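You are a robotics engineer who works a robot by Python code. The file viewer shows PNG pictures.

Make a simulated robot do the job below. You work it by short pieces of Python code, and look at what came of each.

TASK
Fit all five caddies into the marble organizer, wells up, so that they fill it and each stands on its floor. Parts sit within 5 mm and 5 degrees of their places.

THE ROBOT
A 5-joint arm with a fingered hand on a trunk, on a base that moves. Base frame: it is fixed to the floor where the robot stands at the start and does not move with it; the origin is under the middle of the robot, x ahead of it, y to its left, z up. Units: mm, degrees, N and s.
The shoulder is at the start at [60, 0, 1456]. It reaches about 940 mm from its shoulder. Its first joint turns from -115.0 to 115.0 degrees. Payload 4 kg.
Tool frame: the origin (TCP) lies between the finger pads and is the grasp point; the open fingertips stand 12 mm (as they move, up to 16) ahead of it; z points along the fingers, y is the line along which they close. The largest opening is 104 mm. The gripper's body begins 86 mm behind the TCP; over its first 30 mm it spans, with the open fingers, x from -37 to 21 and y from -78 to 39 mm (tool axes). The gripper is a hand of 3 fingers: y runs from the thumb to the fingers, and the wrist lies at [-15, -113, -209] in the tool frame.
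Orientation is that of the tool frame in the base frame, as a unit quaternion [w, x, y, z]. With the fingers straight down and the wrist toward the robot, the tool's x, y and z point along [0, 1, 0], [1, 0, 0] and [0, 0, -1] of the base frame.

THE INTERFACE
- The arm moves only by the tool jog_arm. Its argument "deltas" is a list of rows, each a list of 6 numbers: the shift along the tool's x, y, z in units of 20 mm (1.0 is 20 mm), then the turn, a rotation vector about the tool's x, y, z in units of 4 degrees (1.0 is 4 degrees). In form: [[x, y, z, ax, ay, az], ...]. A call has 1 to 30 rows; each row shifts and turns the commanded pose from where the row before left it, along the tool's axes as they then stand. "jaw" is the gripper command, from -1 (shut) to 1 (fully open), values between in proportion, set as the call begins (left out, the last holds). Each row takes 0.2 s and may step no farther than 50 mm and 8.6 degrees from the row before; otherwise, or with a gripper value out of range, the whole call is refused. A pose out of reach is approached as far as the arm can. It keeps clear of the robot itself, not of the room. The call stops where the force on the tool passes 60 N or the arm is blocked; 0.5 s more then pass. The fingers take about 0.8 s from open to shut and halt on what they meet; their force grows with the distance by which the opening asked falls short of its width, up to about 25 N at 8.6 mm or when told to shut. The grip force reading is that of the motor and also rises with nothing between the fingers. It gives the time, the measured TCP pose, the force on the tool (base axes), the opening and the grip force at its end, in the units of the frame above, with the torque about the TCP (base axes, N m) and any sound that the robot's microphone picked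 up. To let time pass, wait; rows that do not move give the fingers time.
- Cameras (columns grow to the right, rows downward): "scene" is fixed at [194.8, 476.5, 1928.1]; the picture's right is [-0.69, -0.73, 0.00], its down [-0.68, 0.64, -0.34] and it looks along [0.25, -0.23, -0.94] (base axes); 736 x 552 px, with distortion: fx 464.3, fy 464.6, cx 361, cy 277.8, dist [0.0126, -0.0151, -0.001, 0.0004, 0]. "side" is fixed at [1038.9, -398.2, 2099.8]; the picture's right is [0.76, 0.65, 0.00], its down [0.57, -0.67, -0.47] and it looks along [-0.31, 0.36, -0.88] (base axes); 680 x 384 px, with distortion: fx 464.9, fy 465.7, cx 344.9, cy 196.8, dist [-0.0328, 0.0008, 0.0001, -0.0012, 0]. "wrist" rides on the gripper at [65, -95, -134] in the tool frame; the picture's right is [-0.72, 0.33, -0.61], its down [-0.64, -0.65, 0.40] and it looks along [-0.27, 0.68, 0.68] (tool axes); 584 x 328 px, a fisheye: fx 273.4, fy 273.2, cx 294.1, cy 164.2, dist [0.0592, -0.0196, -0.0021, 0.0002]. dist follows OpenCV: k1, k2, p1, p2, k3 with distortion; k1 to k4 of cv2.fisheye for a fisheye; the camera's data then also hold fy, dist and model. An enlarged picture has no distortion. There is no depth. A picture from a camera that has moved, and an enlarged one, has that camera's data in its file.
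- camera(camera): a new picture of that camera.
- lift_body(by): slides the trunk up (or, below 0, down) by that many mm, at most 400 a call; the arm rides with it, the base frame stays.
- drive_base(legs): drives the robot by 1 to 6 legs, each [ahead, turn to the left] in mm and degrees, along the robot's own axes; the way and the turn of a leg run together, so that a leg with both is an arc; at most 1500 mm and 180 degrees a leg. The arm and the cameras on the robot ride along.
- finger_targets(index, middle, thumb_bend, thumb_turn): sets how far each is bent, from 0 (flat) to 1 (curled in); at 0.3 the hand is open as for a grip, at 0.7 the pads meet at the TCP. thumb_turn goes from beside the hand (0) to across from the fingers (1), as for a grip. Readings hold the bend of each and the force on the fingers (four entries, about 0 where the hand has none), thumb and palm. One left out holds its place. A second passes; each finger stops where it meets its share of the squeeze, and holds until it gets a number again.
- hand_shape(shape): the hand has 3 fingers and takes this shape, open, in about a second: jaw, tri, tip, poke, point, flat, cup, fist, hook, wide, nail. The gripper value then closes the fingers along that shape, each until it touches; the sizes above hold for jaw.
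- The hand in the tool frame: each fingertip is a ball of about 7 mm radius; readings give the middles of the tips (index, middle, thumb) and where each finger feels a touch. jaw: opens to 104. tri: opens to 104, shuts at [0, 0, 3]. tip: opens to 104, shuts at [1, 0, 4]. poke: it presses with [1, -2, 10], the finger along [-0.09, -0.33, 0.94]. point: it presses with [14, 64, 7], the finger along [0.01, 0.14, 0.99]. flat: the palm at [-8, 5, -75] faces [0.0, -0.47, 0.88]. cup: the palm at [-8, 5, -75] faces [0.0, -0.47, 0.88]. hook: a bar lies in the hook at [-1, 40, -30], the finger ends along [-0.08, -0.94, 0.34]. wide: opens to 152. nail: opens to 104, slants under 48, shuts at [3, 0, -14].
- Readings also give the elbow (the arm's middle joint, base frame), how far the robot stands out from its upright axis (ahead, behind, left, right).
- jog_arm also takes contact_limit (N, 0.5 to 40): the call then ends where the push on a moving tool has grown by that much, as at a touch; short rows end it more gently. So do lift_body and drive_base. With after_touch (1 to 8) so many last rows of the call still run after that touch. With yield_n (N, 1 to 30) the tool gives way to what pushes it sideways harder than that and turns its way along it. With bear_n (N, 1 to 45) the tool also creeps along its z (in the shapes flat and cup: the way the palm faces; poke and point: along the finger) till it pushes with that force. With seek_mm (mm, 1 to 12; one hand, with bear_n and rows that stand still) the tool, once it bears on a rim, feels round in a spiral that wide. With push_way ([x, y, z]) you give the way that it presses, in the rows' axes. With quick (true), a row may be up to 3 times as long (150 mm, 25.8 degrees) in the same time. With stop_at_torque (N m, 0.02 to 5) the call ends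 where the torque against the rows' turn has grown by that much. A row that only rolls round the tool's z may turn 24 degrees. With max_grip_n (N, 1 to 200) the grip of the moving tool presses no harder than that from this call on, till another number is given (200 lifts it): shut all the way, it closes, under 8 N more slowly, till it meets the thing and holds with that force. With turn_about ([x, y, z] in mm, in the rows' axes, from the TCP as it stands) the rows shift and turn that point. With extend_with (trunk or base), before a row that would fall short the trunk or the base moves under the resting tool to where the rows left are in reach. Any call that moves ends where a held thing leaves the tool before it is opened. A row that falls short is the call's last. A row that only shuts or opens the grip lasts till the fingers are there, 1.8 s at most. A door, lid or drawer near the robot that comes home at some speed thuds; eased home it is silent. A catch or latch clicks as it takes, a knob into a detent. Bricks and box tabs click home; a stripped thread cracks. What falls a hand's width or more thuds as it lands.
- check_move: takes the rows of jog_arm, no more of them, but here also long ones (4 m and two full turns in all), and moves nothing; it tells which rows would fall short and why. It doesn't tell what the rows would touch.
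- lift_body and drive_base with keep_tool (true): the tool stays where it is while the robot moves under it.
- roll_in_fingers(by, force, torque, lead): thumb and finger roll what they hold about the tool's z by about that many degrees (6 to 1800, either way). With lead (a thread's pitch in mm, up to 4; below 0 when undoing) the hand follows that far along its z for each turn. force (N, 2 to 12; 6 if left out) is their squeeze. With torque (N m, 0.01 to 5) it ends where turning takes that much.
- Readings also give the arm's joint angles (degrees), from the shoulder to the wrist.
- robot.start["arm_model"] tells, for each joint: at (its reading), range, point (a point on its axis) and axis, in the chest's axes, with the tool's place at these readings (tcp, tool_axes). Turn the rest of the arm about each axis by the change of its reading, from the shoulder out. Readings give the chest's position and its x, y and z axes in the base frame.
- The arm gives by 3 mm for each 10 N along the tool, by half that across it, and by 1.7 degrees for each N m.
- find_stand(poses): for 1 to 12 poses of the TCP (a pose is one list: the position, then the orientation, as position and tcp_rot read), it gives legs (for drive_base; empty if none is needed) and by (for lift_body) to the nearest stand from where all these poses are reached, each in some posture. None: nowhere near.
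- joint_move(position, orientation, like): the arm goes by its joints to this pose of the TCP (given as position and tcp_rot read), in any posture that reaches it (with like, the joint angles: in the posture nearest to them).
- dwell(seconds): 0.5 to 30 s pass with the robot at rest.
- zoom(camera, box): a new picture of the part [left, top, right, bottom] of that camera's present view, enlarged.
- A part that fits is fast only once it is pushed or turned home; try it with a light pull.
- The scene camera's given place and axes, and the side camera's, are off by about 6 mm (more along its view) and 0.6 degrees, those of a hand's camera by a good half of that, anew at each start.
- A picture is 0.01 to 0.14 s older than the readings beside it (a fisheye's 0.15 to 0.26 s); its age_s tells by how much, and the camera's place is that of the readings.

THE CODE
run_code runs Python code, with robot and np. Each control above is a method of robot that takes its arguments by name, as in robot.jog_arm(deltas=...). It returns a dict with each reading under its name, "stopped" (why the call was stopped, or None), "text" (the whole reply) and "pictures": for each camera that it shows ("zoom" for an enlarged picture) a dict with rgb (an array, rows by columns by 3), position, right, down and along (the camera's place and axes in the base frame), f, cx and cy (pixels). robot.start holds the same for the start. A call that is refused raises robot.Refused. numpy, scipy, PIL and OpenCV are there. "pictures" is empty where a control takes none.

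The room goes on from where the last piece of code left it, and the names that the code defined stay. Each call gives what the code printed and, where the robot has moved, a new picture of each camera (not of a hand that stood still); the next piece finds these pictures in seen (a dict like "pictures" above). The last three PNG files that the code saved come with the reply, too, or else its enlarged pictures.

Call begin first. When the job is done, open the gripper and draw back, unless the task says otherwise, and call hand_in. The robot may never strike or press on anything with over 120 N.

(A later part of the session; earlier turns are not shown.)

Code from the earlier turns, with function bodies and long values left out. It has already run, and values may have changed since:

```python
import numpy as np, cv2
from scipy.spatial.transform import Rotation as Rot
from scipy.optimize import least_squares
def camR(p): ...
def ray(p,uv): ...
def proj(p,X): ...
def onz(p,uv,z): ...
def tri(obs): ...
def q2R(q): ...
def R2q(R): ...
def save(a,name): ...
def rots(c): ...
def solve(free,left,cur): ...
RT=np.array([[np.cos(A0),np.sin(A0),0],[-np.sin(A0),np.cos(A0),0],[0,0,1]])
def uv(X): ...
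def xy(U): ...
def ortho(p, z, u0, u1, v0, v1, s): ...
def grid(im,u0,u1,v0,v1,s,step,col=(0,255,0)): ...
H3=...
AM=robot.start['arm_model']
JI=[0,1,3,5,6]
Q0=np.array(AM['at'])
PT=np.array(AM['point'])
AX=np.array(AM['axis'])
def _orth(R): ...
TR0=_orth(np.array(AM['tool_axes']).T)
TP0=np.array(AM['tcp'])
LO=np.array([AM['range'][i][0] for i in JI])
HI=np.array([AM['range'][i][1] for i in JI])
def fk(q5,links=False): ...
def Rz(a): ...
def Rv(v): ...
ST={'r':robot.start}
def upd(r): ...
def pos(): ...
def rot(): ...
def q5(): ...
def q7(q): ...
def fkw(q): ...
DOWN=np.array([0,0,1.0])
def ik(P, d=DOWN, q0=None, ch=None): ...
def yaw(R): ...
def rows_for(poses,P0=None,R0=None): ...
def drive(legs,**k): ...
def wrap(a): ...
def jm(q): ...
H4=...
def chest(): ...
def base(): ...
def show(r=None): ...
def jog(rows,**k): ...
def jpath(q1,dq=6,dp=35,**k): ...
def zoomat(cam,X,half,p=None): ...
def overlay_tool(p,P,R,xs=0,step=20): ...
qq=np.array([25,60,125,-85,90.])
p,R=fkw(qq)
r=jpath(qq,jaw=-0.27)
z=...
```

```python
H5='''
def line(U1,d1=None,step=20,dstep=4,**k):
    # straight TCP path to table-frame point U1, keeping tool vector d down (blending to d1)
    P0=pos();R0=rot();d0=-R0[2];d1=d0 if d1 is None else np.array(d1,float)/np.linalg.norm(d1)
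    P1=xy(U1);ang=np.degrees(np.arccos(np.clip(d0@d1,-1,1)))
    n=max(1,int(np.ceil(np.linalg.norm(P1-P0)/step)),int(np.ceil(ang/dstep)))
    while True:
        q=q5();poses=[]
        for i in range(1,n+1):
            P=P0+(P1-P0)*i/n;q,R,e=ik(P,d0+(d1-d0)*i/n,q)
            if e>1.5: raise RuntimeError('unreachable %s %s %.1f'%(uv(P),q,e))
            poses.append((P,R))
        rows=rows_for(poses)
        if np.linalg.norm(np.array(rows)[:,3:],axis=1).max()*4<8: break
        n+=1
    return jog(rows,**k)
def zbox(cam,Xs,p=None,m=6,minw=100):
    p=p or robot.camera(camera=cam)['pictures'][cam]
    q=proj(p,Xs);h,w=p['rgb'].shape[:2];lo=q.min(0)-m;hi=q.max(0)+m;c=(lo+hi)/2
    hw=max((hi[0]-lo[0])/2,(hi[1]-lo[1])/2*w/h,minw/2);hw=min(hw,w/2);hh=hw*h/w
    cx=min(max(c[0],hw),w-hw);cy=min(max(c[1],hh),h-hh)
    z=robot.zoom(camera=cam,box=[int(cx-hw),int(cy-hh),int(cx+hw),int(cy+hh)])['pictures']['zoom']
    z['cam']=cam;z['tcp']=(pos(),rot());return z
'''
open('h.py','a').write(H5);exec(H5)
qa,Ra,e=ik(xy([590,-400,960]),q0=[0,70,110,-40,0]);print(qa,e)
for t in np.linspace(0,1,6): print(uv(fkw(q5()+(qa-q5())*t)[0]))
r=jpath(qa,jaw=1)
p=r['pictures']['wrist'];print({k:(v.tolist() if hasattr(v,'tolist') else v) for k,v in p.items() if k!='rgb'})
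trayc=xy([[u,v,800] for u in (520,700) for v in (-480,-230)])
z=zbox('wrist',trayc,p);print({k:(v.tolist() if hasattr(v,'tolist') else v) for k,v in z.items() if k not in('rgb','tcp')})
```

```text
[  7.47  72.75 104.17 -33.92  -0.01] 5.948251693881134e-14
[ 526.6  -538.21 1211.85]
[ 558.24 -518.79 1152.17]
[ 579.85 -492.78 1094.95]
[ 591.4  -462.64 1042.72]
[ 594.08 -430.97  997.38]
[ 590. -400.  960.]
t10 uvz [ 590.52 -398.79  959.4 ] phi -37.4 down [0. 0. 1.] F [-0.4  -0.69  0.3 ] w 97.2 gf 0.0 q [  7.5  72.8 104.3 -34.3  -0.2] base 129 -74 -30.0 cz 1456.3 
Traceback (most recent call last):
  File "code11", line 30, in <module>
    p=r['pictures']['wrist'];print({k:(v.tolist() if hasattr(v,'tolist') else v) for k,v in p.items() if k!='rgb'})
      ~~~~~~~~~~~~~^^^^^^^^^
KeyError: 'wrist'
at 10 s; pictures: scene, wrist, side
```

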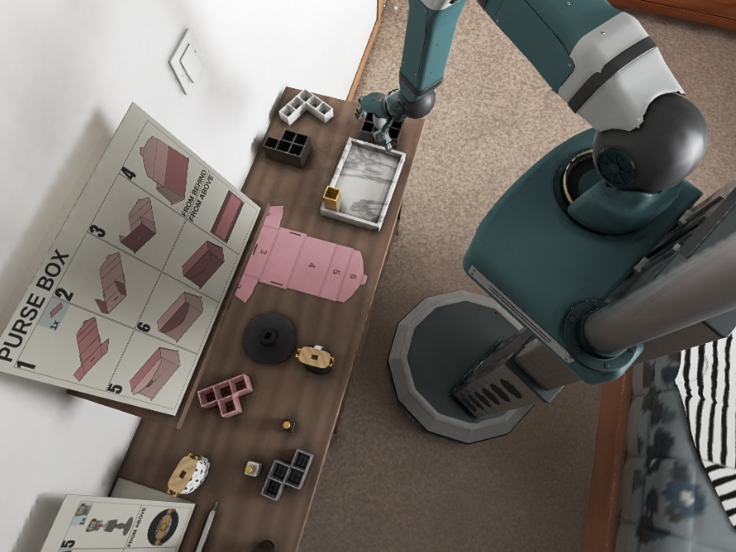

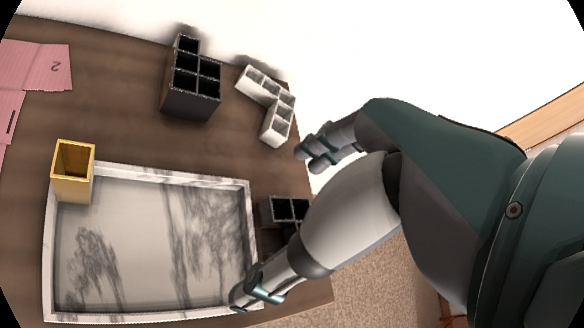

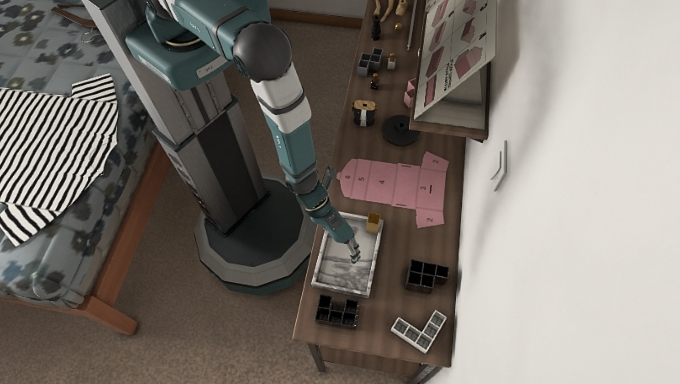

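```python
r=upd(robot.dwell(seconds=0.6));show()
p=robot.camera(camera='wrist')['pictures']['wrist'];print({k:(v.tolist() if hasattr(v,'tolist') else v) for k,v in p.items() if k!='rgb'})
trayc=xy([[u,v,800] for u in (520,700) for v in (-480,-230)])
z=zbox('wrist',trayc,p);print({k:(v.tolist() if hasattr(v,'tolist') else v) for k,v in z.items() if k not in('rgb','tcp')})
z2=robot.zoom(camera='wrist',box=[150,25,330,126])['pictures']['zoom'];print({k:(v.tolist() if hasattr(v,'tolist') else v) for k,v in z2.items() if k not in('rgb','tcp')})
z3=robot.zoom(camera='wrist',box=[30,125,150,215])['pictures']['zoom'];print({k:(v.tolist() if hasattr(v,'tolist') else v) for k,v in z3.items() if k not in('rgb','tcp')},z3['rgb'].shape)
print(r['fingertips'],r['bend'])
```

```text
t13 uvz [ 590.5  -398.43  959.7 ] phi -37.4 down [-0. -0.  1.] F [ 0.26 -0.15 -1.3 ] w 97.2 gf 0.1 q [  7.4  72.8 104.3 -34.3   0. ] base 129 -74 -30.0 cz 1456.3 
{'position': [623.4, 26.0, 1092.1], 'right': [0.227, -0.7534, 0.617], 'down': [-0.7288, -0.5516, -0.4055], 'along': [0.646, -0.3577, -0.6744], 'f': 273.4, 'cx': 294.1, 'cy': 164.2, 'fy': 273.2, 'dist': [0.0592, -0.0196, -0.0021, 0.0002], 'model': 'fisheye', 'age_s': 0.215}
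{'position': [623.4, 26.0, 1092.1], 'right': [0.227, -0.7534, 0.617], 'down': [-0.7288, -0.5516, -0.4055], 'along': [0.646, -0.3577, -0.6744], 'f': 246.7, 'cx': 528.8, 'cy': 54.8, 'age_s': 0.217, 'cam': 'wrist'}
{'position': [623.4, 26.0, 1092.1], 'right': [0.227, -0.7534, 0.617], 'down': [-0.7288, -0.5516, -0.4055], 'along': [0.646, -0.3577, -0.6744], 'f': 761.3, 'cx': 475.3, 'cy': 575.5, 'age_s': 0.205}
{'position': [623.4, 26.0, 1092.1], 'right': [0.227, -0.7534, 0.617], 'down': [-0.7288, -0.5516, -0.4055], 'along': [0.646, -0.3577, -0.6744], 'f': 730.4, 'cx': 1001.5, 'cy': 269.4, 'age_s': 0.194} (584, 584, 3)
[[6.4, 59.0, 3.5], [-10.3, 58.8, 3.9], [0.4, -58.9, 1.9]] [0.3, 0.3, 0.33, 0.97]
at 15 s; pictures: scene, wrist, side, 025_zoom.png, 026_zoom.png, 027_zoom.png
```

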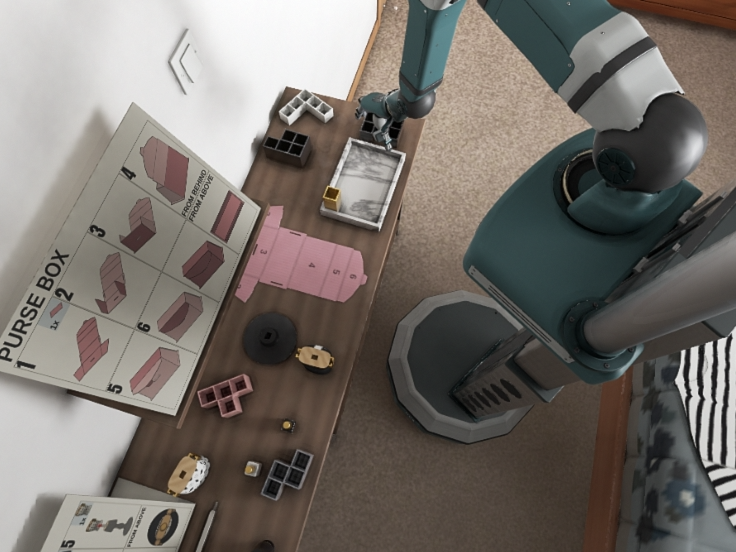

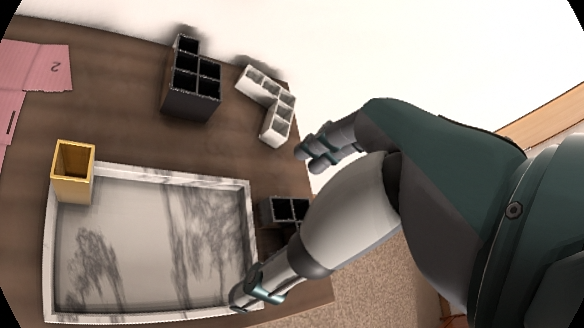

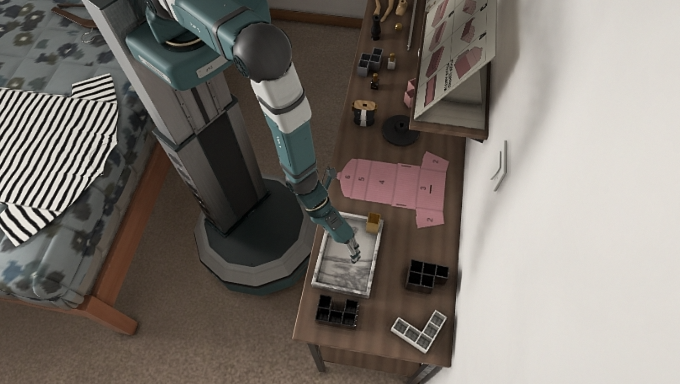

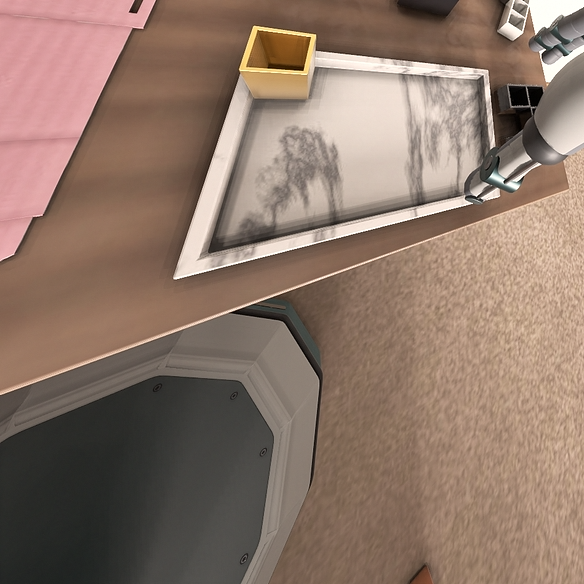

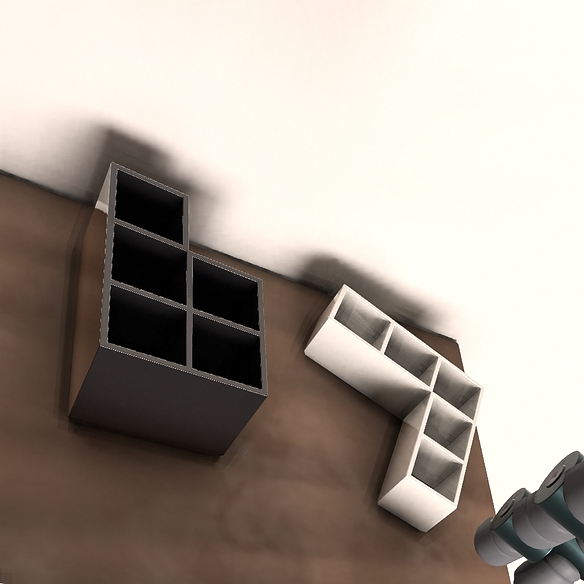

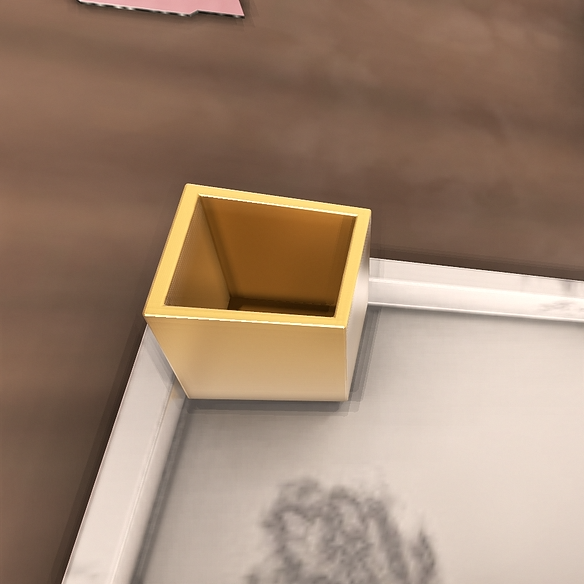

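```python
H6='''
def zc(cam,X,rad,p=None):
    p=p or robot.camera(camera=cam)['pictures'][cam]
    X=np.array(X,float);c=proj(p,X)[0];h,w=p['rgb'].shape[:2]
    dist=np.linalg.norm(X-p['position']);hp=p['f']*rad/dist
    if cam=='wrist':
        if not(0<c[0]<w and 0<c[1]<h): return None
        q=proj(p,[X+rad*np.array(a) for a in [(1,0,0),(-1,0,0),(0,1,0),(0,-1,0)]]);lo=q.min(0);hi=q.max(0)
        box=[max(0,lo[0]),max(0,lo[1]),min(w,hi[0]),min(h,hi[1])]
    else:
        hh=hp;hw=hp*w/h
        box=[max(0,c[0]-hw),max(0,c[1]-hh),min(w,c[0]+hw),min(h,c[1]+hh)]
    z=robot.zoom(camera=cam,box=[int(round(b)) for b in box])['pictures']['zoom']
    z['cam']=cam;z['tcp']=(pos(),rot());return z
def settle(t=0.5):
    return upd(robot.dwell(seconds=t))
def mosaic(ims,name,cols=3,w=490):
    ims=[cv2.resize(i,(w,int(i.shape[0]*w/i.shape[1])),interpolation=cv2.INTER_AREA) for i in ims]
    h=max(i.shape[0] for i in ims);rows=(len(ims)+cols-1)//cols;M=np.zeros((rows*h,cols*w,3),np.uint8)
    for k,i in enumerate(ims): M[k//cols*h:k//cols*h+i.shape[0],k%cols*w:k%cols*w+w]=i
    save(M,name)
'''
open('h.py','a').write(H6);exec(H6)
OB={'trayL':(xy([615,-295,810]),115),'trayR':(xy([610,-420,800]),115),'P':(np.array([925,85,829.]),85),'V':(np.array([1010,-50,808.]),95),'U':(np.array([800,-165,812.]),85)}
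VIEWS=[]
def grab(names,cam='wrist',g=None):
    p=robot.camera(camera=cam)['pictures'][cam]
    for n in names:
        z=zc(cam,*OB[n],p)
        if z is not None: z['what']=n;z['g']=g;VIEWS.append(z)
grab(['trayL','trayR','P','V'],g=0)
for g,(U,d) in enumerate([([620,-480,930],DOWN),([520,-540,960],DOWN),([470,-330,950],DOWN),([600,-520,1020],[0,0.45,0.9]),([560,-420,980],[-0.35,0.2,0.9]),([600,-480,1000],[0.35,0.3,0.9])],1):
    try: line(U,d)
    except RuntimeError as e: print(e);continue
    settle();grab(['trayL','trayR','P','V','U'],g=g)
print(len(VIEWS))
mosaic([v['rgb'] for v in VIEWS],'m.png',cols=7,w=220)
```

```text
t21 uvz [ 617.78 -480.57  929.7 ] phi -41.9 down [0.   0.01 1.  ] F [-0.81 -0.8  -0.3 ] w 97.2 gf 0.1 q [ 12.   80.7  85.  -22.4  -0.2] base 128 -75 -30.0 cz 1456.3 
t27 uvz [ 521.13 -538.97  960.8 ] phi -53.8 down [-0. -0.  1.] F [ 0.16 -0.32 -0.3 ] w 97.2 gf 0.1 q [ 23.5  74.3  95.2 -26.6   0.3] base 128 -75 -30.0 cz 1456.3 
t34 uvz [ 471.45 -328.43  948.7 ] phi -40.2 down [-0. -0.  1.] F [ 0.49 -0.75 -0.3 ] w 97.2 gf 0.0 q [ 10.   75.6 124.1 -56.8   0.1] base 128 -74 -30.0 cz 1456.3 
t42 uvz [ 598.93 -523.62 1021.9 ] phi -46.5 down [0.   0.44 0.9 ] F [ 0.41  0.11 -0.9 ] w 97.2 gf 0.0 q [16.4 73.4 68.7 27.1  0. ] base 128 -74 -30.0 cz 1456.3 
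t51 uvz [ 560.36 -419.02  978.8 ] phi -77.1 down [-0.35  0.21  0.91] F [-0.22  0.01 -0.1 ] w 97.2 gf 0.0 q [ 13.7  69.3 108.4 -29.2  42.4] base 129 -74 -30.0 cz 1456.3 
t60 uvz [ 598.36 -480.22 1000.9 ] phi -0.6 down [0.34 0.3  0.89] F [-0.23 -0.79  0.  ] w 97.2 gf 0.0 q [ 10.1  68.3  91.8  -7.2 -49.5] base 128 -74 -30.0 cz 1456.3 
33
at 64 s; pictures: scene, wrist, side, m.png
```

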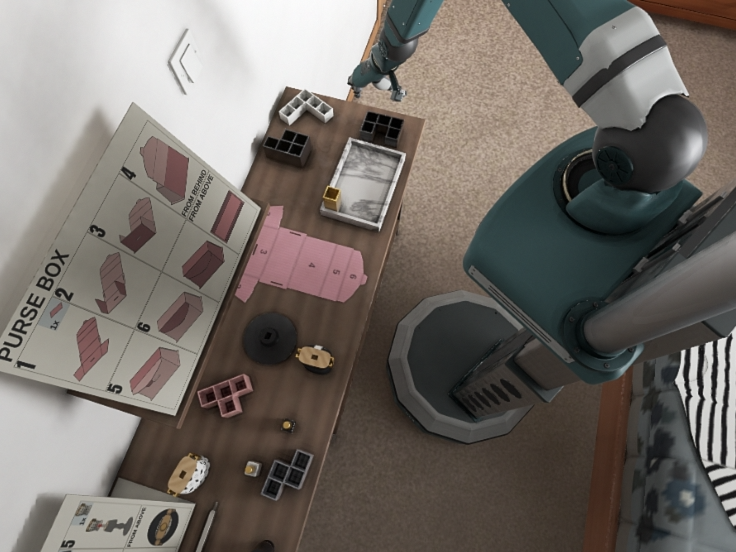

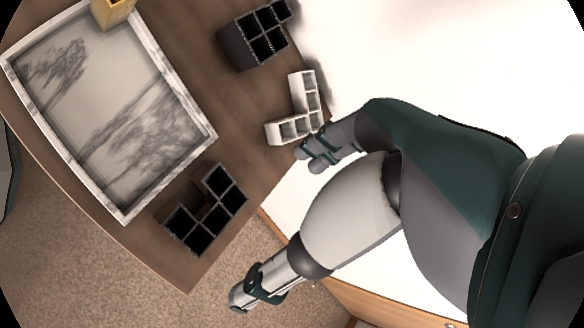

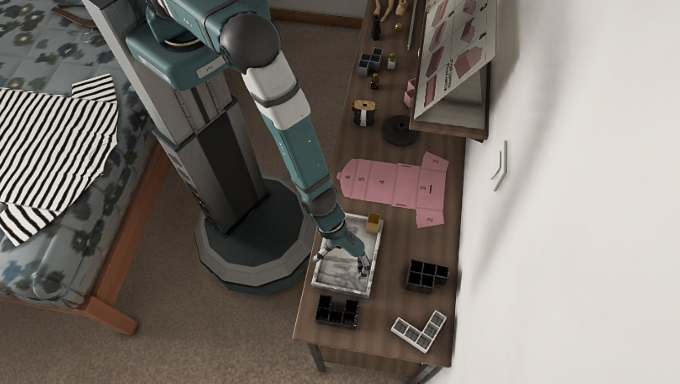

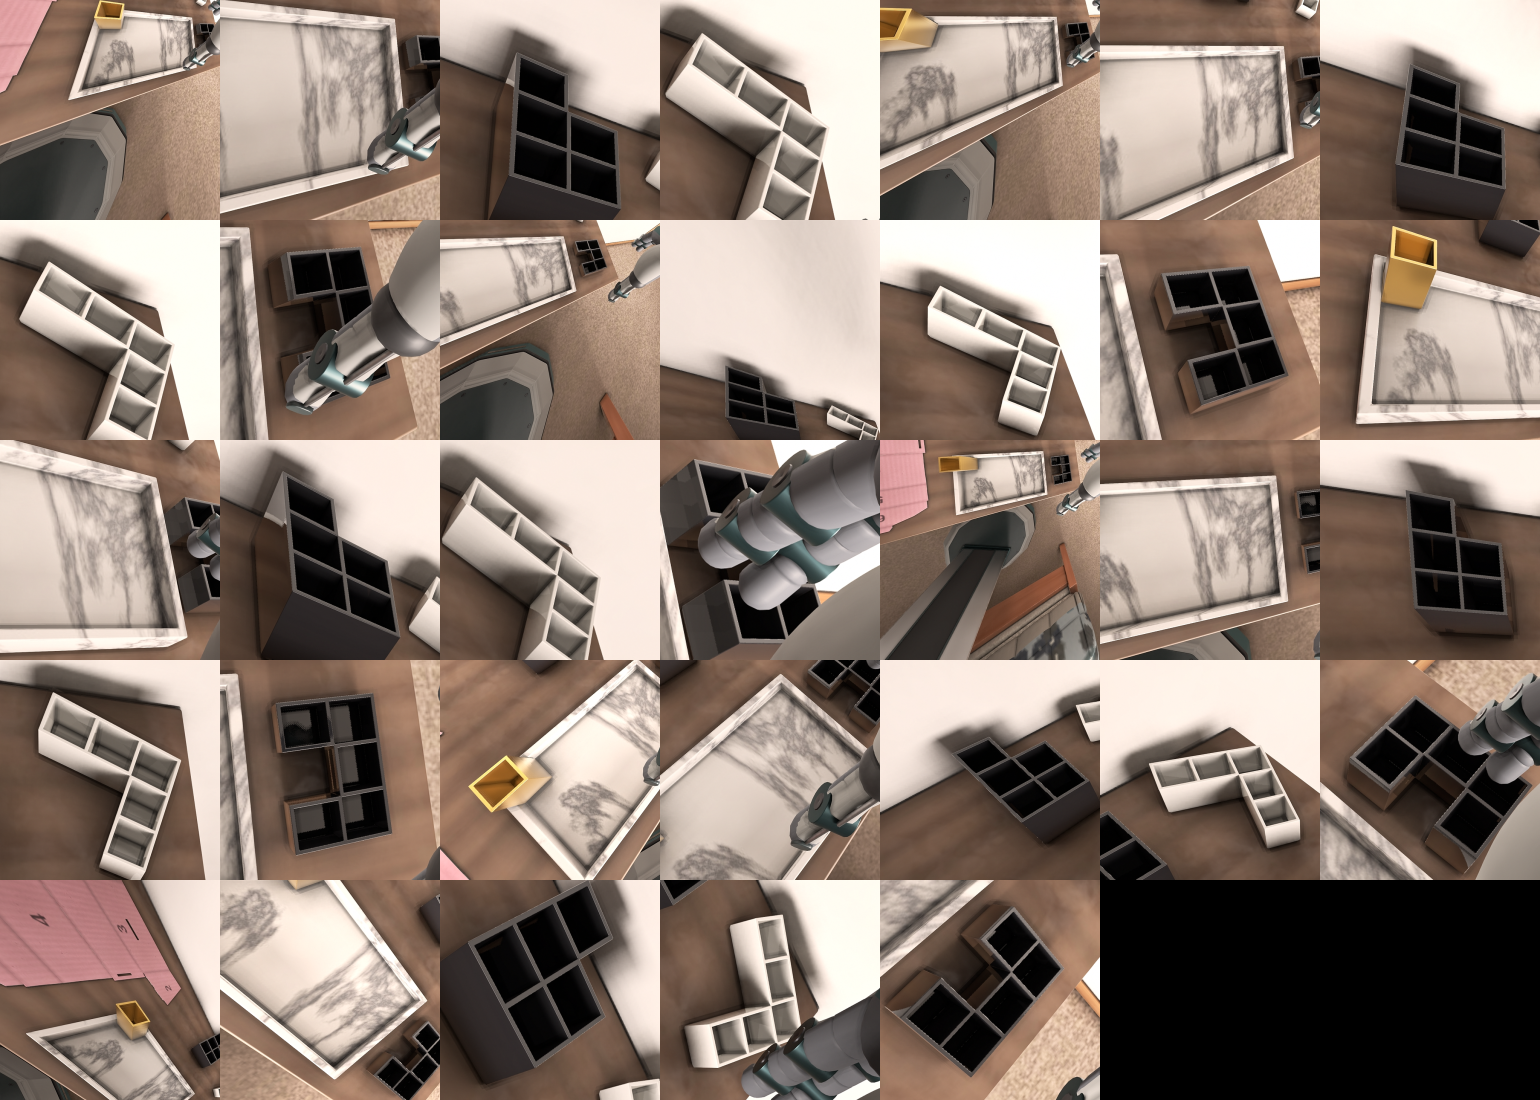

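```python
line([330,-420,1000],DOWN);settle()
OB['S']=(np.array([273,640,807.]),95);OB['T']=(np.array([495,630,817.]),95)
for k in OB: OB[k]=(OB[k][0],OB[k][1])
grab(['trayL','trayR','P','V','U','S','T'],'scene');grab(['trayL','trayR','P','V','U','S'],'side')
H7='''
from scipy.ndimage import map_coordinates, gaussian_filter
CELLS={'V':[(0,5),(1,5),(2,5),(0,4),(0,3)],'U':[(0,2),(0,1),(0,0),(1,2),(1,0)],'S':[(1,1),(2,1),(2,0),(3,0)],'P':[(3,4),(2,4),(1,4),(2,3),(1,3)],'T':[(3,3),(3,2),(3,1),(2,2)],'G':[(3,5)]}
CEN={n:np.mean(c,0) for n,c in CELLS.items()}
def segs(n,D):
    # list of (a,b,kind) in the local top-face frame
    out=[]
    def rect(x0,x1,y0,y1,k):
        c=[(x0,y0),(x1,y0),(x1,y1),(x0,y1)]
        for i in range(4): out.append((c[i],c[(i+1)%4],k))
    if n=='tray':
        rect(-D['W']/2,D['W']/2,-D['L']/2,D['L']/2,0);rect(-D['w']/2,D['w']/2,-D['l']/2,D['l']/2,1)
    elif n=='G':
        a=D['go']/2;b=D['gi']/2;rect(-a,a,-a,a,0);rect(-b,b,-b,b,1)
    else:
        p,g,t,td=D['p'],D['g'],D['t'],D['td'];C=set(CELLS[n]);h=p/2
        for (i,j) in CELLS[n]:
            x,y=(np.array([i,j])-CEN[n])*p
            e=lambda di,dj:(h-td/2 if (i+di,j+dj) in C else h-g-t)
            rect(x-e(-1,0),x+e(1,0),y-e(0,-1),y+e(0,1),1)
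            for di,dj in [(1,0),(-1,0),(0,1),(0,-1)]:
                if (i+di,j+dj) not in C:
                    m=np.array([x+di*(h-g),y+dj*(h-g)]);tv=np.array([-dj,di])*(h-g)
                    out.append((tuple(m-tv),tuple(m+tv),0))
    return out
def samples(n,D,k=None):
    P=[];T=[];K=[]
    for a,b,kind in segs(n,D):
        a=np.array(a);b=np.array(b);m=(7 if n!='tray' else 36)
        for s in np.linspace(0.13 if n!='tray' else 0.03,0.87 if n!='tray' else 0.97,m):
            P.append(a+(b-a)*s);T.append((b-a)/np.linalg.norm(b-a));K.append(kind)
    z=np.zeros((len(P),1));return np.c_[P,z],np.c_[T,z],np.array(K)
def poseR(x):
    x=list(x)+[0,0];return RT.T@Rv([x[4],x[5],0])@Rz(x[3]),xy(x[:3])
def world(x,L):
    R,t=poseR(x);return L@R.T+t
CAL={'scene':np.zeros(6),'side':np.zeros(6),'wrist':np.zeros(6)}
def cor(v,c=None,extra=None):
    c=CAL[v['cam']] if c is None else c
    if extra is not None: c=c+extra
    R=camR(v);o=dict(v);o['position']=np.array(v['position'])+R.T@c[:3];R=Rv(c[3:])@R
    o['right'],o['down'],o['along']=R;return o
def gimg(v):
    if 'G' not in v:
        a=np.sqrt(v['rgb'].astype(np.float32)+4)*16;v['G']=cv2.GaussianBlur(a,(0,0),0.9)
    return v['G']
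def profile(v,q,nr,R,st=0.5):
    s=np.arange(-R-1,R+1.01,st);tg=np.c_[-nr[:,1],nr[:,0]];G=gimg(v);acc=0
    for o in (-2,-1,0,1,2):
        P=(q[:,None,:]+nr[:,None,:]*s[None,:,None]+o*tg[:,None,:]).astype(np.float32)
        acc=acc+cv2.remap(G,P[...,0],P[...,1],cv2.INTER_LINEAR,borderMode=cv2.BORDER_REPLICATE)
    acc=acc/5;g=np.linalg.norm(acc[:,2:]-acc[:,:-2],axis=2)/(2*st)
    return s[1:-1],g
def geom(c,x,L,T):
    X=world(x,L);q=proj(c,X);q2=proj(c,world(x,L+T*0.5));tg=q2-q;tg/=np.linalg.norm(tg,axis=1)[:,None]
    nr=np.c_[-tg[:,1],tg[:,0]]
    N=np.c_[-T[:,1],T[:,0],T[:,2]];sc_=np.abs(((proj(c,world(x,L+N*0.5))-q)*nr).sum(1))*2
    h,w=c['rgb'].shape[:2];ok=(q[:,0]>4)&(q[:,0]<w-5)&(q[:,1]>4)&(q[:,1]<h-5)&(((X-c['position'])@np.array(c['along']))>20)
    return q,nr,sc_,ok
def shift_search(v,c,x,L,T,R):
    q,nr,sc_,ok=geom(c,x,L,T)
    if ok.sum()<20: return np.zeros(2),0
    s,g=profile(v,q[ok],nr[ok],R*1.5,1.0);g=np.minimum(g,20)
    d=np.arange(-R,R+.1,1.0);DX,DY=np.meshgrid(d,d);Sh=np.c_[DX.ravel(),DY.ravel()]
    idx=np.clip(np.round(Sh@nr[ok].T-s[0]).astype(int),0,len(s)-1)
    sco=g[np.arange(ok.sum())[None,:],idx].mean(1);b=sco.argmax();return Sh[b],sco[b]
def match(v,c,x,L,T,mm,sh=(0,0),thr=3.0):
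    q,nr,sc_,ok=geom(c,x,L,T);q=q+sh
    if ok.sum()<8: return None
    I=np.where(ok)[0];Rr=np.maximum(sc_[I]*mm,1.5);s,g=profile(v,q[I],nr[I],np.ceil(Rr.max())+1)
    gm=np.where(np.abs(s)[None]<=Rr[:,None],g,0)
    pk=np.zeros_like(g,bool);pk[:,1:-1]=(g[:,1:-1]>=g[:,2:])&(g[:,1:-1]>g[:,:-2])
    gm=gm*pk*np.exp(-0.5*(s[None]/Rr[:,None])**2);b=np.clip(gm.argmax(1),1,len(s)-2);a=np.arange(len(I))
    good=gm[a,b]>thr;y0,y1,y2=g[a,b-1],g[a,b],g[a,b+1];off=s[b]+0.5*np.clip(0.5*(y0-y2)/np.minimum(y0-2*y1+y2,-1e-6),-1,1)
    I=I[good]
    if len(I)<8: return None
    return I,q[I]+nr[I]*off[good][:,None],nr[I],c['f']/np.linalg.norm(world(x,L[I])-c['position'],axis=1)
def draw(v,objs,D,c=None,up=1):
    c=c or cor(v);im=cv2.resize(v['rgb'],None,fx=up,fy=up,interpolation=cv2.INTER_CUBIC)
    for n,x in objs.items():
        for a,b,k in segs(n,D):
            X=world(x,np.c_[np.linspace(a,b,6),np.zeros(6)])
            if ((X-c['position'])@np.array(c['along'])).min()<20: continue
            q=(proj(c,X)+0.5)*up-0.5
            if np.abs(q).max()<5000: cv2.polylines(im,[np.int32(q*16)],False,(0,255,0) if k else (255,0,0),1,cv2.LINE_AA,4)
    return im
'''
open('h.py','a').write(H7);exec(H7)
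D=dict(p=37.,g=0.5,t=2.5,td=2.5,W=170.,L=244.,w=150.,l=224.,go=36.,gi=30.)
def from_corner(n,cell,sx,sy,X,phi):
    l=(np.array(cell)-CEN[n])*37+np.array([sx,sy])*18
    return np.r_[uv(X)-Rz(phi)@np.r_[l,0],phi]
OBJ={'tray':np.r_[uv([707.7,-3.2,800]),-2.0],'G':np.r_[uv([712.7,107.5,854.5]),-2],
'V':from_corner('V',(0,5),-1,1,[1055,-91,808],155.2),'P':from_corner('P',(1,4),-1,1,[871,85,828.5],-2.3),
'U':from_corner('U',(0,0),-1,-1,[865.7,-166.6,812],90),'S':from_corner('S',(3,0),1,-1,[264.6,573.4,807],-93),'T':from_corner('T',(3,1),1,-1,[509,572,818],-52.3)}
print(OBJ)
mosaic([draw(v,OBJ,D) for v in VIEWS[33:]+[VIEWS[i] for i in (1,6,22)]],'m.png',cols=4,w=390)
```

```text
t70 uvz [ 329.81 -417.55  999.3 ] phi -67.0 down [-0.  0.  1.] F [-0.62  0.13 -0.4 ] w 97.2 gf 0.1 q [ 36.8  67.3 133.9 -58.2   0.2] base 128 -74 -30.0 cz 1456.3 
{'tray': array([ 611.29, -356.62,  800.  ,   -2.  ]), 'G': array([ 670.97, -263.25,  854.5 ,   -2.  ]), 'V': array([ 848.53, -552.95,  808.  ,  155.2 ]), 'P': array([ 843.05, -396.57,  828.5 ,   -2.3 ]), 'U': array([ 611.42, -544.33,  812.  ,   90.  ]), 'S': array([555.18, 417.29, 807.  , -93.  ]), 'T': array([753.66, 296.06, 818.  , -52.3 ])}
at 78 s; pictures: scene, wrist, side, m.png
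```

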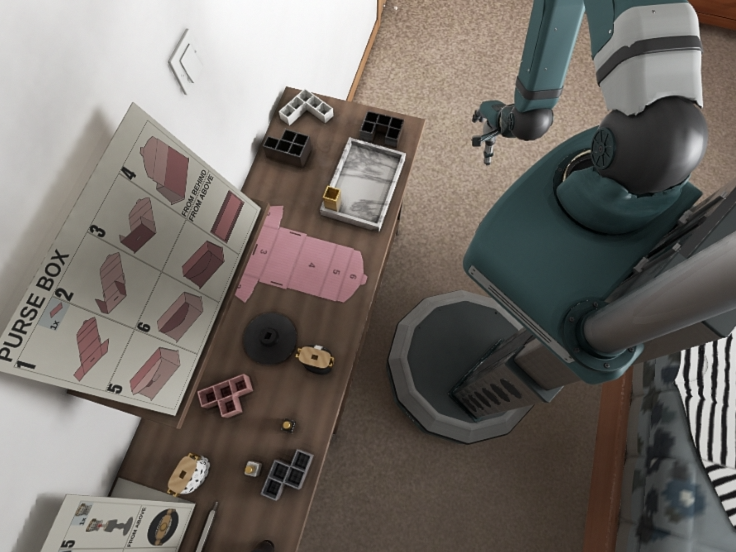

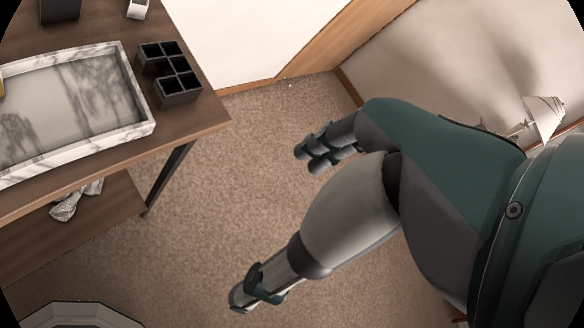

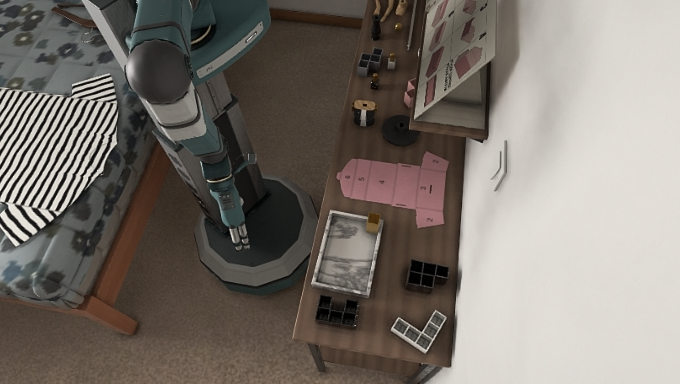

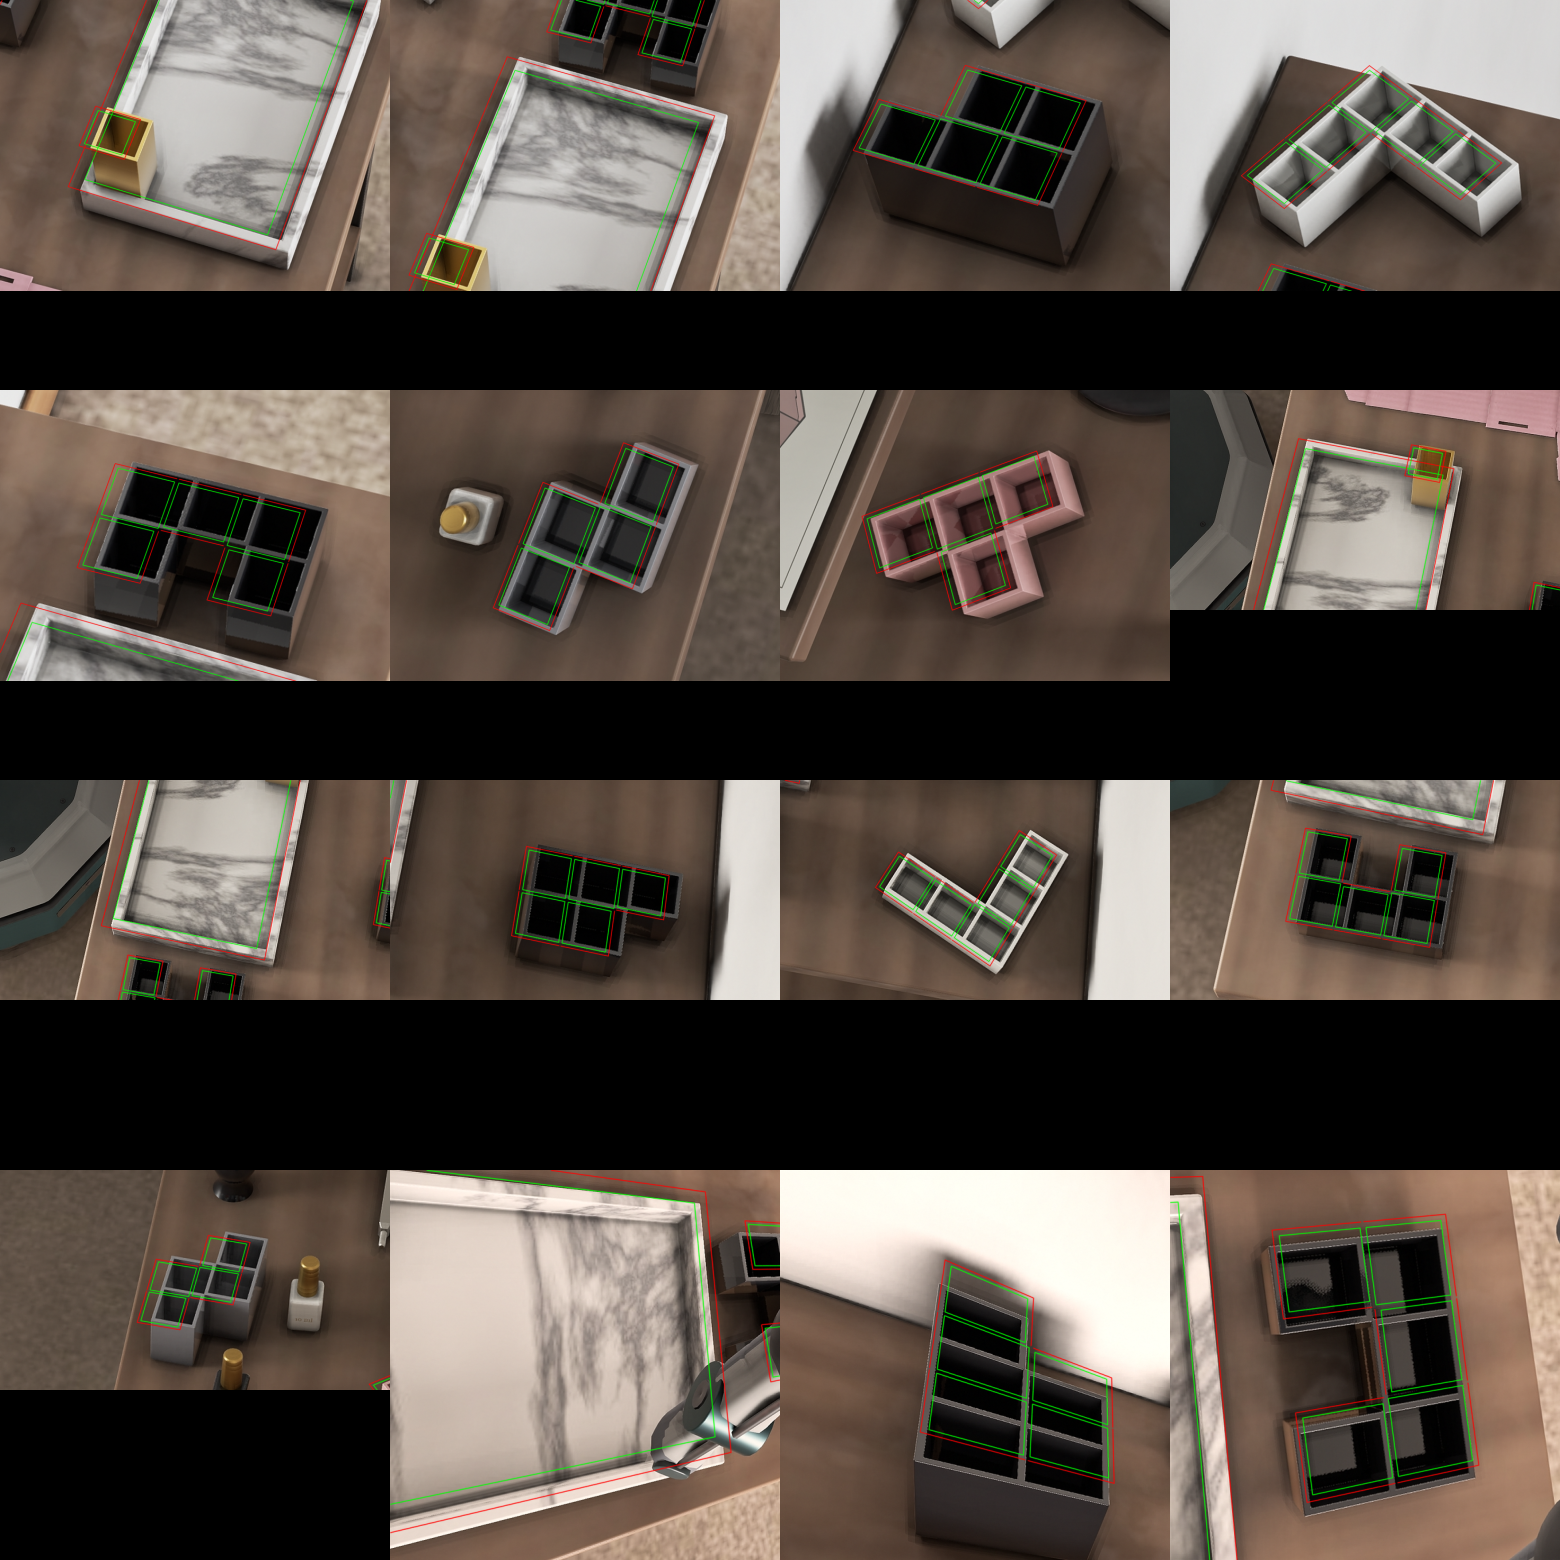

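```python
import time
H8='''
def collect(views,OBJ,D,mm,search=0,EX=None,minsco=4):
    M=[]
    for vi,v in enumerate(views):
        c=cor(v,extra=(EX or {}).get(v.get('g')))
        for n in v['objs']:
            L,T,K=samples(n,D);x=OBJ[n];sh=np.zeros(2)
            if search:
                R=int(min(60,search*c['f']/np.linalg.norm(xy(x[:3])-c['position'])))
                sh,sco=shift_search(v,c,x,L,T,R)
                if sco<minsco: continue
            m=match(v,c,x,L,T,mm,sh)
            if m is not None: M.append((vi,n)+m)
    return M
def bundle(views,OBJ,D,M,EX,dk,fs=0.3,cams=('scene','side','wrist'),nfev=12):
    ns=list(OBJ);gs=sorted(EX)
    x0=np.concatenate([CAL[c] for c in cams]+[OBJ[n][:4] for n in ns]+[[D[k] for k in dk]]+[EX[g] for g in gs])
    def unpack(x):
        i=0;C=dict(CAL)
        for c in cams: C[c]=x[i:i+6];i+=6
        O={}
        for n in ns: O[n]=x[i:i+4];i+=4
        D2=dict(D)
        for k in dk: D2[k]=x[i];i+=1
        E={}
        for g in gs: E[g]=x[i:i+6];i+=6
        return C,O,D2,E
    cache={}
    def res(x,split=False):
        C,O,D2,E=unpack(x);key=tuple(D2.values())
        if key not in cache: cache[key]={n:samples(n,D2)[0] for n in ns}
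        W={n:world(O[n],cache[key][n]) for n in ns};cs={};out=[]
        for vi,n,I,q,nr,s in M:
            if vi not in cs: v=views[vi];cs[vi]=cor(v,C[v['cam']],E.get(v.get('g')))
            out.append(((proj(cs[vi],W[n][I])-q)*nr).sum(1)/s)
        if split: return out
        r=np.concatenate(out);r=np.sign(r)*np.sqrt(np.log1p((r/fs)**2))*0.35
        pr=[C[c]/(np.array([4,4,8,.6,.6,.6])*(0.55 if c=='wrist' else 1)) for c in cams]+[E[g]/np.array([.4,.4,.4,.12,.12,.12]) for g in gs]
        return np.concatenate([r]+pr)
    s=least_squares(res,x0,max_nfev=nfev,x_scale='jac',diff_step=None)
    C,O,D2,E=unpack(s.x);CAL.update(C);OBJ.update(O);D.update(D2);EX.update(E)
    return res(s.x,True)
'''
open('h.py','a').write(H8);exec(H8)
for i,v in enumerate(VIEWS):
    v['objs']={'trayL':['tray','G'],'trayR':['tray']}.get(v['what'],[v['what']])
for i in (18,8): VIEWS[i]['objs']=[]
EX={g:np.zeros(6) for g in range(7)}
t=time.time()
M=collect(VIEWS,OBJ,D,1.5,search=16,EX=EX);print(len(M),time.time()-t)
rr=bundle(VIEWS,OBJ,D,M,EX,[],fs=2.0);print(time.time()-t)
print(CAL,OBJ)
print([(m[0],m[1],round(float(np.median(np.abs(r))),1)) for m,r in zip(M,rr)])
```

```text
50 3.564096450805664
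18.175191402435303
{'scene': array([ 0.98, -1.28, 18.8 ,  0.1 ,  0.12, -0.15]), 'side': array([-2.15, -1.12, 10.21,  0.11,  0.62, -0.42]), 'wrist': array([ 2.46,  2.07, -0.53,  0.28,  0.18, -0.24])} {'tray': array([ 602.62, -356.1 ,  793.85,   -2.31]), 'G': array([ 661.8 , -263.64,  846.51,   -2.69]), 'V': array([ 838.34, -552.72,  799.81,  155.24]), 'P': array([ 833.09, -396.08,  821.12,   -2.43]), 'U': array([ 600.45, -543.9 ,  804.35,   89.84]), 'S': array([552.56, 410.27, 807.57, -92.83]), 'T': array([747.9 , 289.47, 809.49, -52.25])}
[(0, 'tray', 0.8), (0, 'G', 1.1), (1, 'tray', 0.5), (2, 'P', 0.3), (3, 'V', 0.3), (4, 'tray', 1.0), (5, 'tray', 0.9), (6, 'P', 0.7), (7, 'V', 0.3), (9, 'tray', 0.9), (10, 'P', 9.0), (11, 'V', 1.4), (12, 'U', 0.3), (13, 'tray', 3.1), (13, 'G', 1.0), (14, 'tray', 0.7), (15, 'P', 0.4), (16, 'V', 0.6), (17, 'U', 0.3), (19, 'tray', 0.6), (20, 'P', 0.6), (21, 'V', 0.7), (22, 'U', 0.3), (23, 'tray', 1.7), (23, 'G', 1.1), (24, 'tray', 2.2), (25, 'P', 0.5), (26, 'V', 0.6), (27, 'U', 0.4), (28, 'tray', 9.0), (28, 'G', 2.3), (29, 'tray', 0.9), (30, 'P', 1.2), (31, 'V', 0.4), (32, 'U', 0.5), (33, 'tray', 1.5), (33, 'G', 0.5), (34, 'tray', 0.8), (35, 'P', 0.4), (36, 'V', 0.4), (37, 'U', 0.4), (38, 'S', 0.5), (39, 'T', 0.4), (40, 'tray', 0.7), (40, 'G', 0.6), (41, 'tray', 0.6), (42, 'P', 0.3), (43, 'V', 0.7), (44, 'U', 0.5), (45, 'S', 0.4)]
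at 78 s; pictures: none, as the robot has not moved
```

```python
t=time.time()
for it,(mm,se,fs) in enumerate([(1.5,4,0.7),(1.3,0,0.4),(0.9,0,0.25)]):
    M=collect(VIEWS,OBJ,D,mm,search=se,EX=EX)
    rr=bundle(VIEWS,OBJ,D,M,EX,list(D),fs=fs,nfev=8);print(time.time()-t,{k:round(float(a),2) for k,a in D.items()})
print(CAL,OBJ,EX)
print([(m[0],m[1],round(float(np.median(np.abs(r))),2)) for m,r in zip(M,rr)])
mosaic([draw(VIEWS[i],OBJ,D,cor(VIEWS[i],extra=EX.get(VIEWS[i]['g']))) for i in (33,36,41,1,30,22)],'m.png',cols=3,w=584)
```

```text
15.320446252822876 {'p': 37.81, 'g': 0.52, 't': 2.95, 'td': 3.09, 'W': 170.91, 'L': 246.55, 'w': 151.29, 'l': 228.64, 'go': 36.98, 'gi': 31.02}
29.00497269630432 {'p': 37.92, 'g': 0.5, 't': 3.02, 'td': 3.11, 'W': 170.95, 'L': 246.8, 'w': 151.61, 'l': 229.3, 'go': 36.97, 'gi': 31.03}
43.20928168296814 {'p': 37.98, 'g': 0.49, 't': 3.03, 'td': 3.09, 'W': 171.1, 'L': 247.02, 'w': 151.89, 'l': 229.52, 'go': 37.01, 'gi': 31.05}
{'scene': array([ 4.59,  3.06,  8.64,  0.1 ,  0.23, -0.06]), 'side': array([-4.98,  1.08, -3.49, -0.02,  0.57, -0.19]), 'wrist': array([ 4.48,  1.04, -1.68,  0.44,  0.46, -0.09])} {'tray': array([ 600.99, -355.28,  790.78,   -1.82]), 'G': array([ 661.09, -261.97,  846.22,   -1.78]), 'V': array([ 840.82, -553.95,  795.62,  155.61]), 'P': array([ 834.83, -395.3 ,  819.17,   -2.35]), 'U': array([ 600.63, -545.45,  801.59,   90.04]), 'S': array([547.68, 417.83, 808.64, -93.87]), 'T': array([745.24, 297.02, 812.64, -51.93])} {0: array([ 0.19, -0.07, -0.27,  0.01,  0.11, -0.07]), 1: array([ 0.14, -0.19, -0.47,  0.06,  0.12, -0.01]), 2: array([-0.38, -0.25,  0.09, -0.06,  0.05,  0.02]), 3: array([-0.24,  0.03, -0.29, -0.06, -0.11, -0.03]), 4: array([ 0.17,  0.08,  0.04,  0.01, -0.08,  0.01]), 5: array([ 0.17,  0.22,  0.27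,  0.05, -0.07,  0.02]), 6: array([0.1 , 0.21, 0.61, 0.05, 0.05, 0.05])}
[(0, 'tray', 0.15), (0, 'G', 0.19), (1, 'tray', 0.17), (2, 'P', 0.16), (3, 'V', 0.16), (4, 'tray', 0.15), (4, 'G', 0.35), (5, 'tray', 0.17), (6, 'P', 0.14), (7, 'V', 0.15), (9, 'tray', 0.22), (10, 'P', 0.41), (11, 'V', 0.32), (12, 'U', 0.08), (13, 'tray', 0.62), (13, 'G', 0.11), (14, 'tray', 0.14), (15, 'P', 0.19), (16, 'V', 0.2), (17, 'U', 0.11), (19, 'tray', 0.17), (20, 'P', 0.07), (21, 'V', 0.09), (22, 'U', 0.13), (23, 'tray', 0.08), (23, 'G', 0.26), (24, 'tray', 0.15), (25, 'P', 0.23), (26, 'V', 0.17), (27, 'U', 0.09), (28, 'tray', 0.2), (28, 'G', 0.19), (29, 'tray', 0.11), (30, 'P', 0.13), (31, 'V', 0.1), (32, 'U', 0.1), (33, 'tray', 0.17), (33, 'G', 0.09), (34, 'tray', 0.13), (35, 'P', 0.07), (36, 'V', 0.11), (37, 'U', 0.05), (38, 'S', 0.11), (39, 'T', 0.04), (40, 'tray', 0.12), (40, 'G', 0.19), (41, 'tray', 0.12), (42, 'P', 0.08), (43, 'V', 0.07), (44, 'U', 0.12), (45, 'S', 0.05)]
at 78 s; pictures: m.png
```

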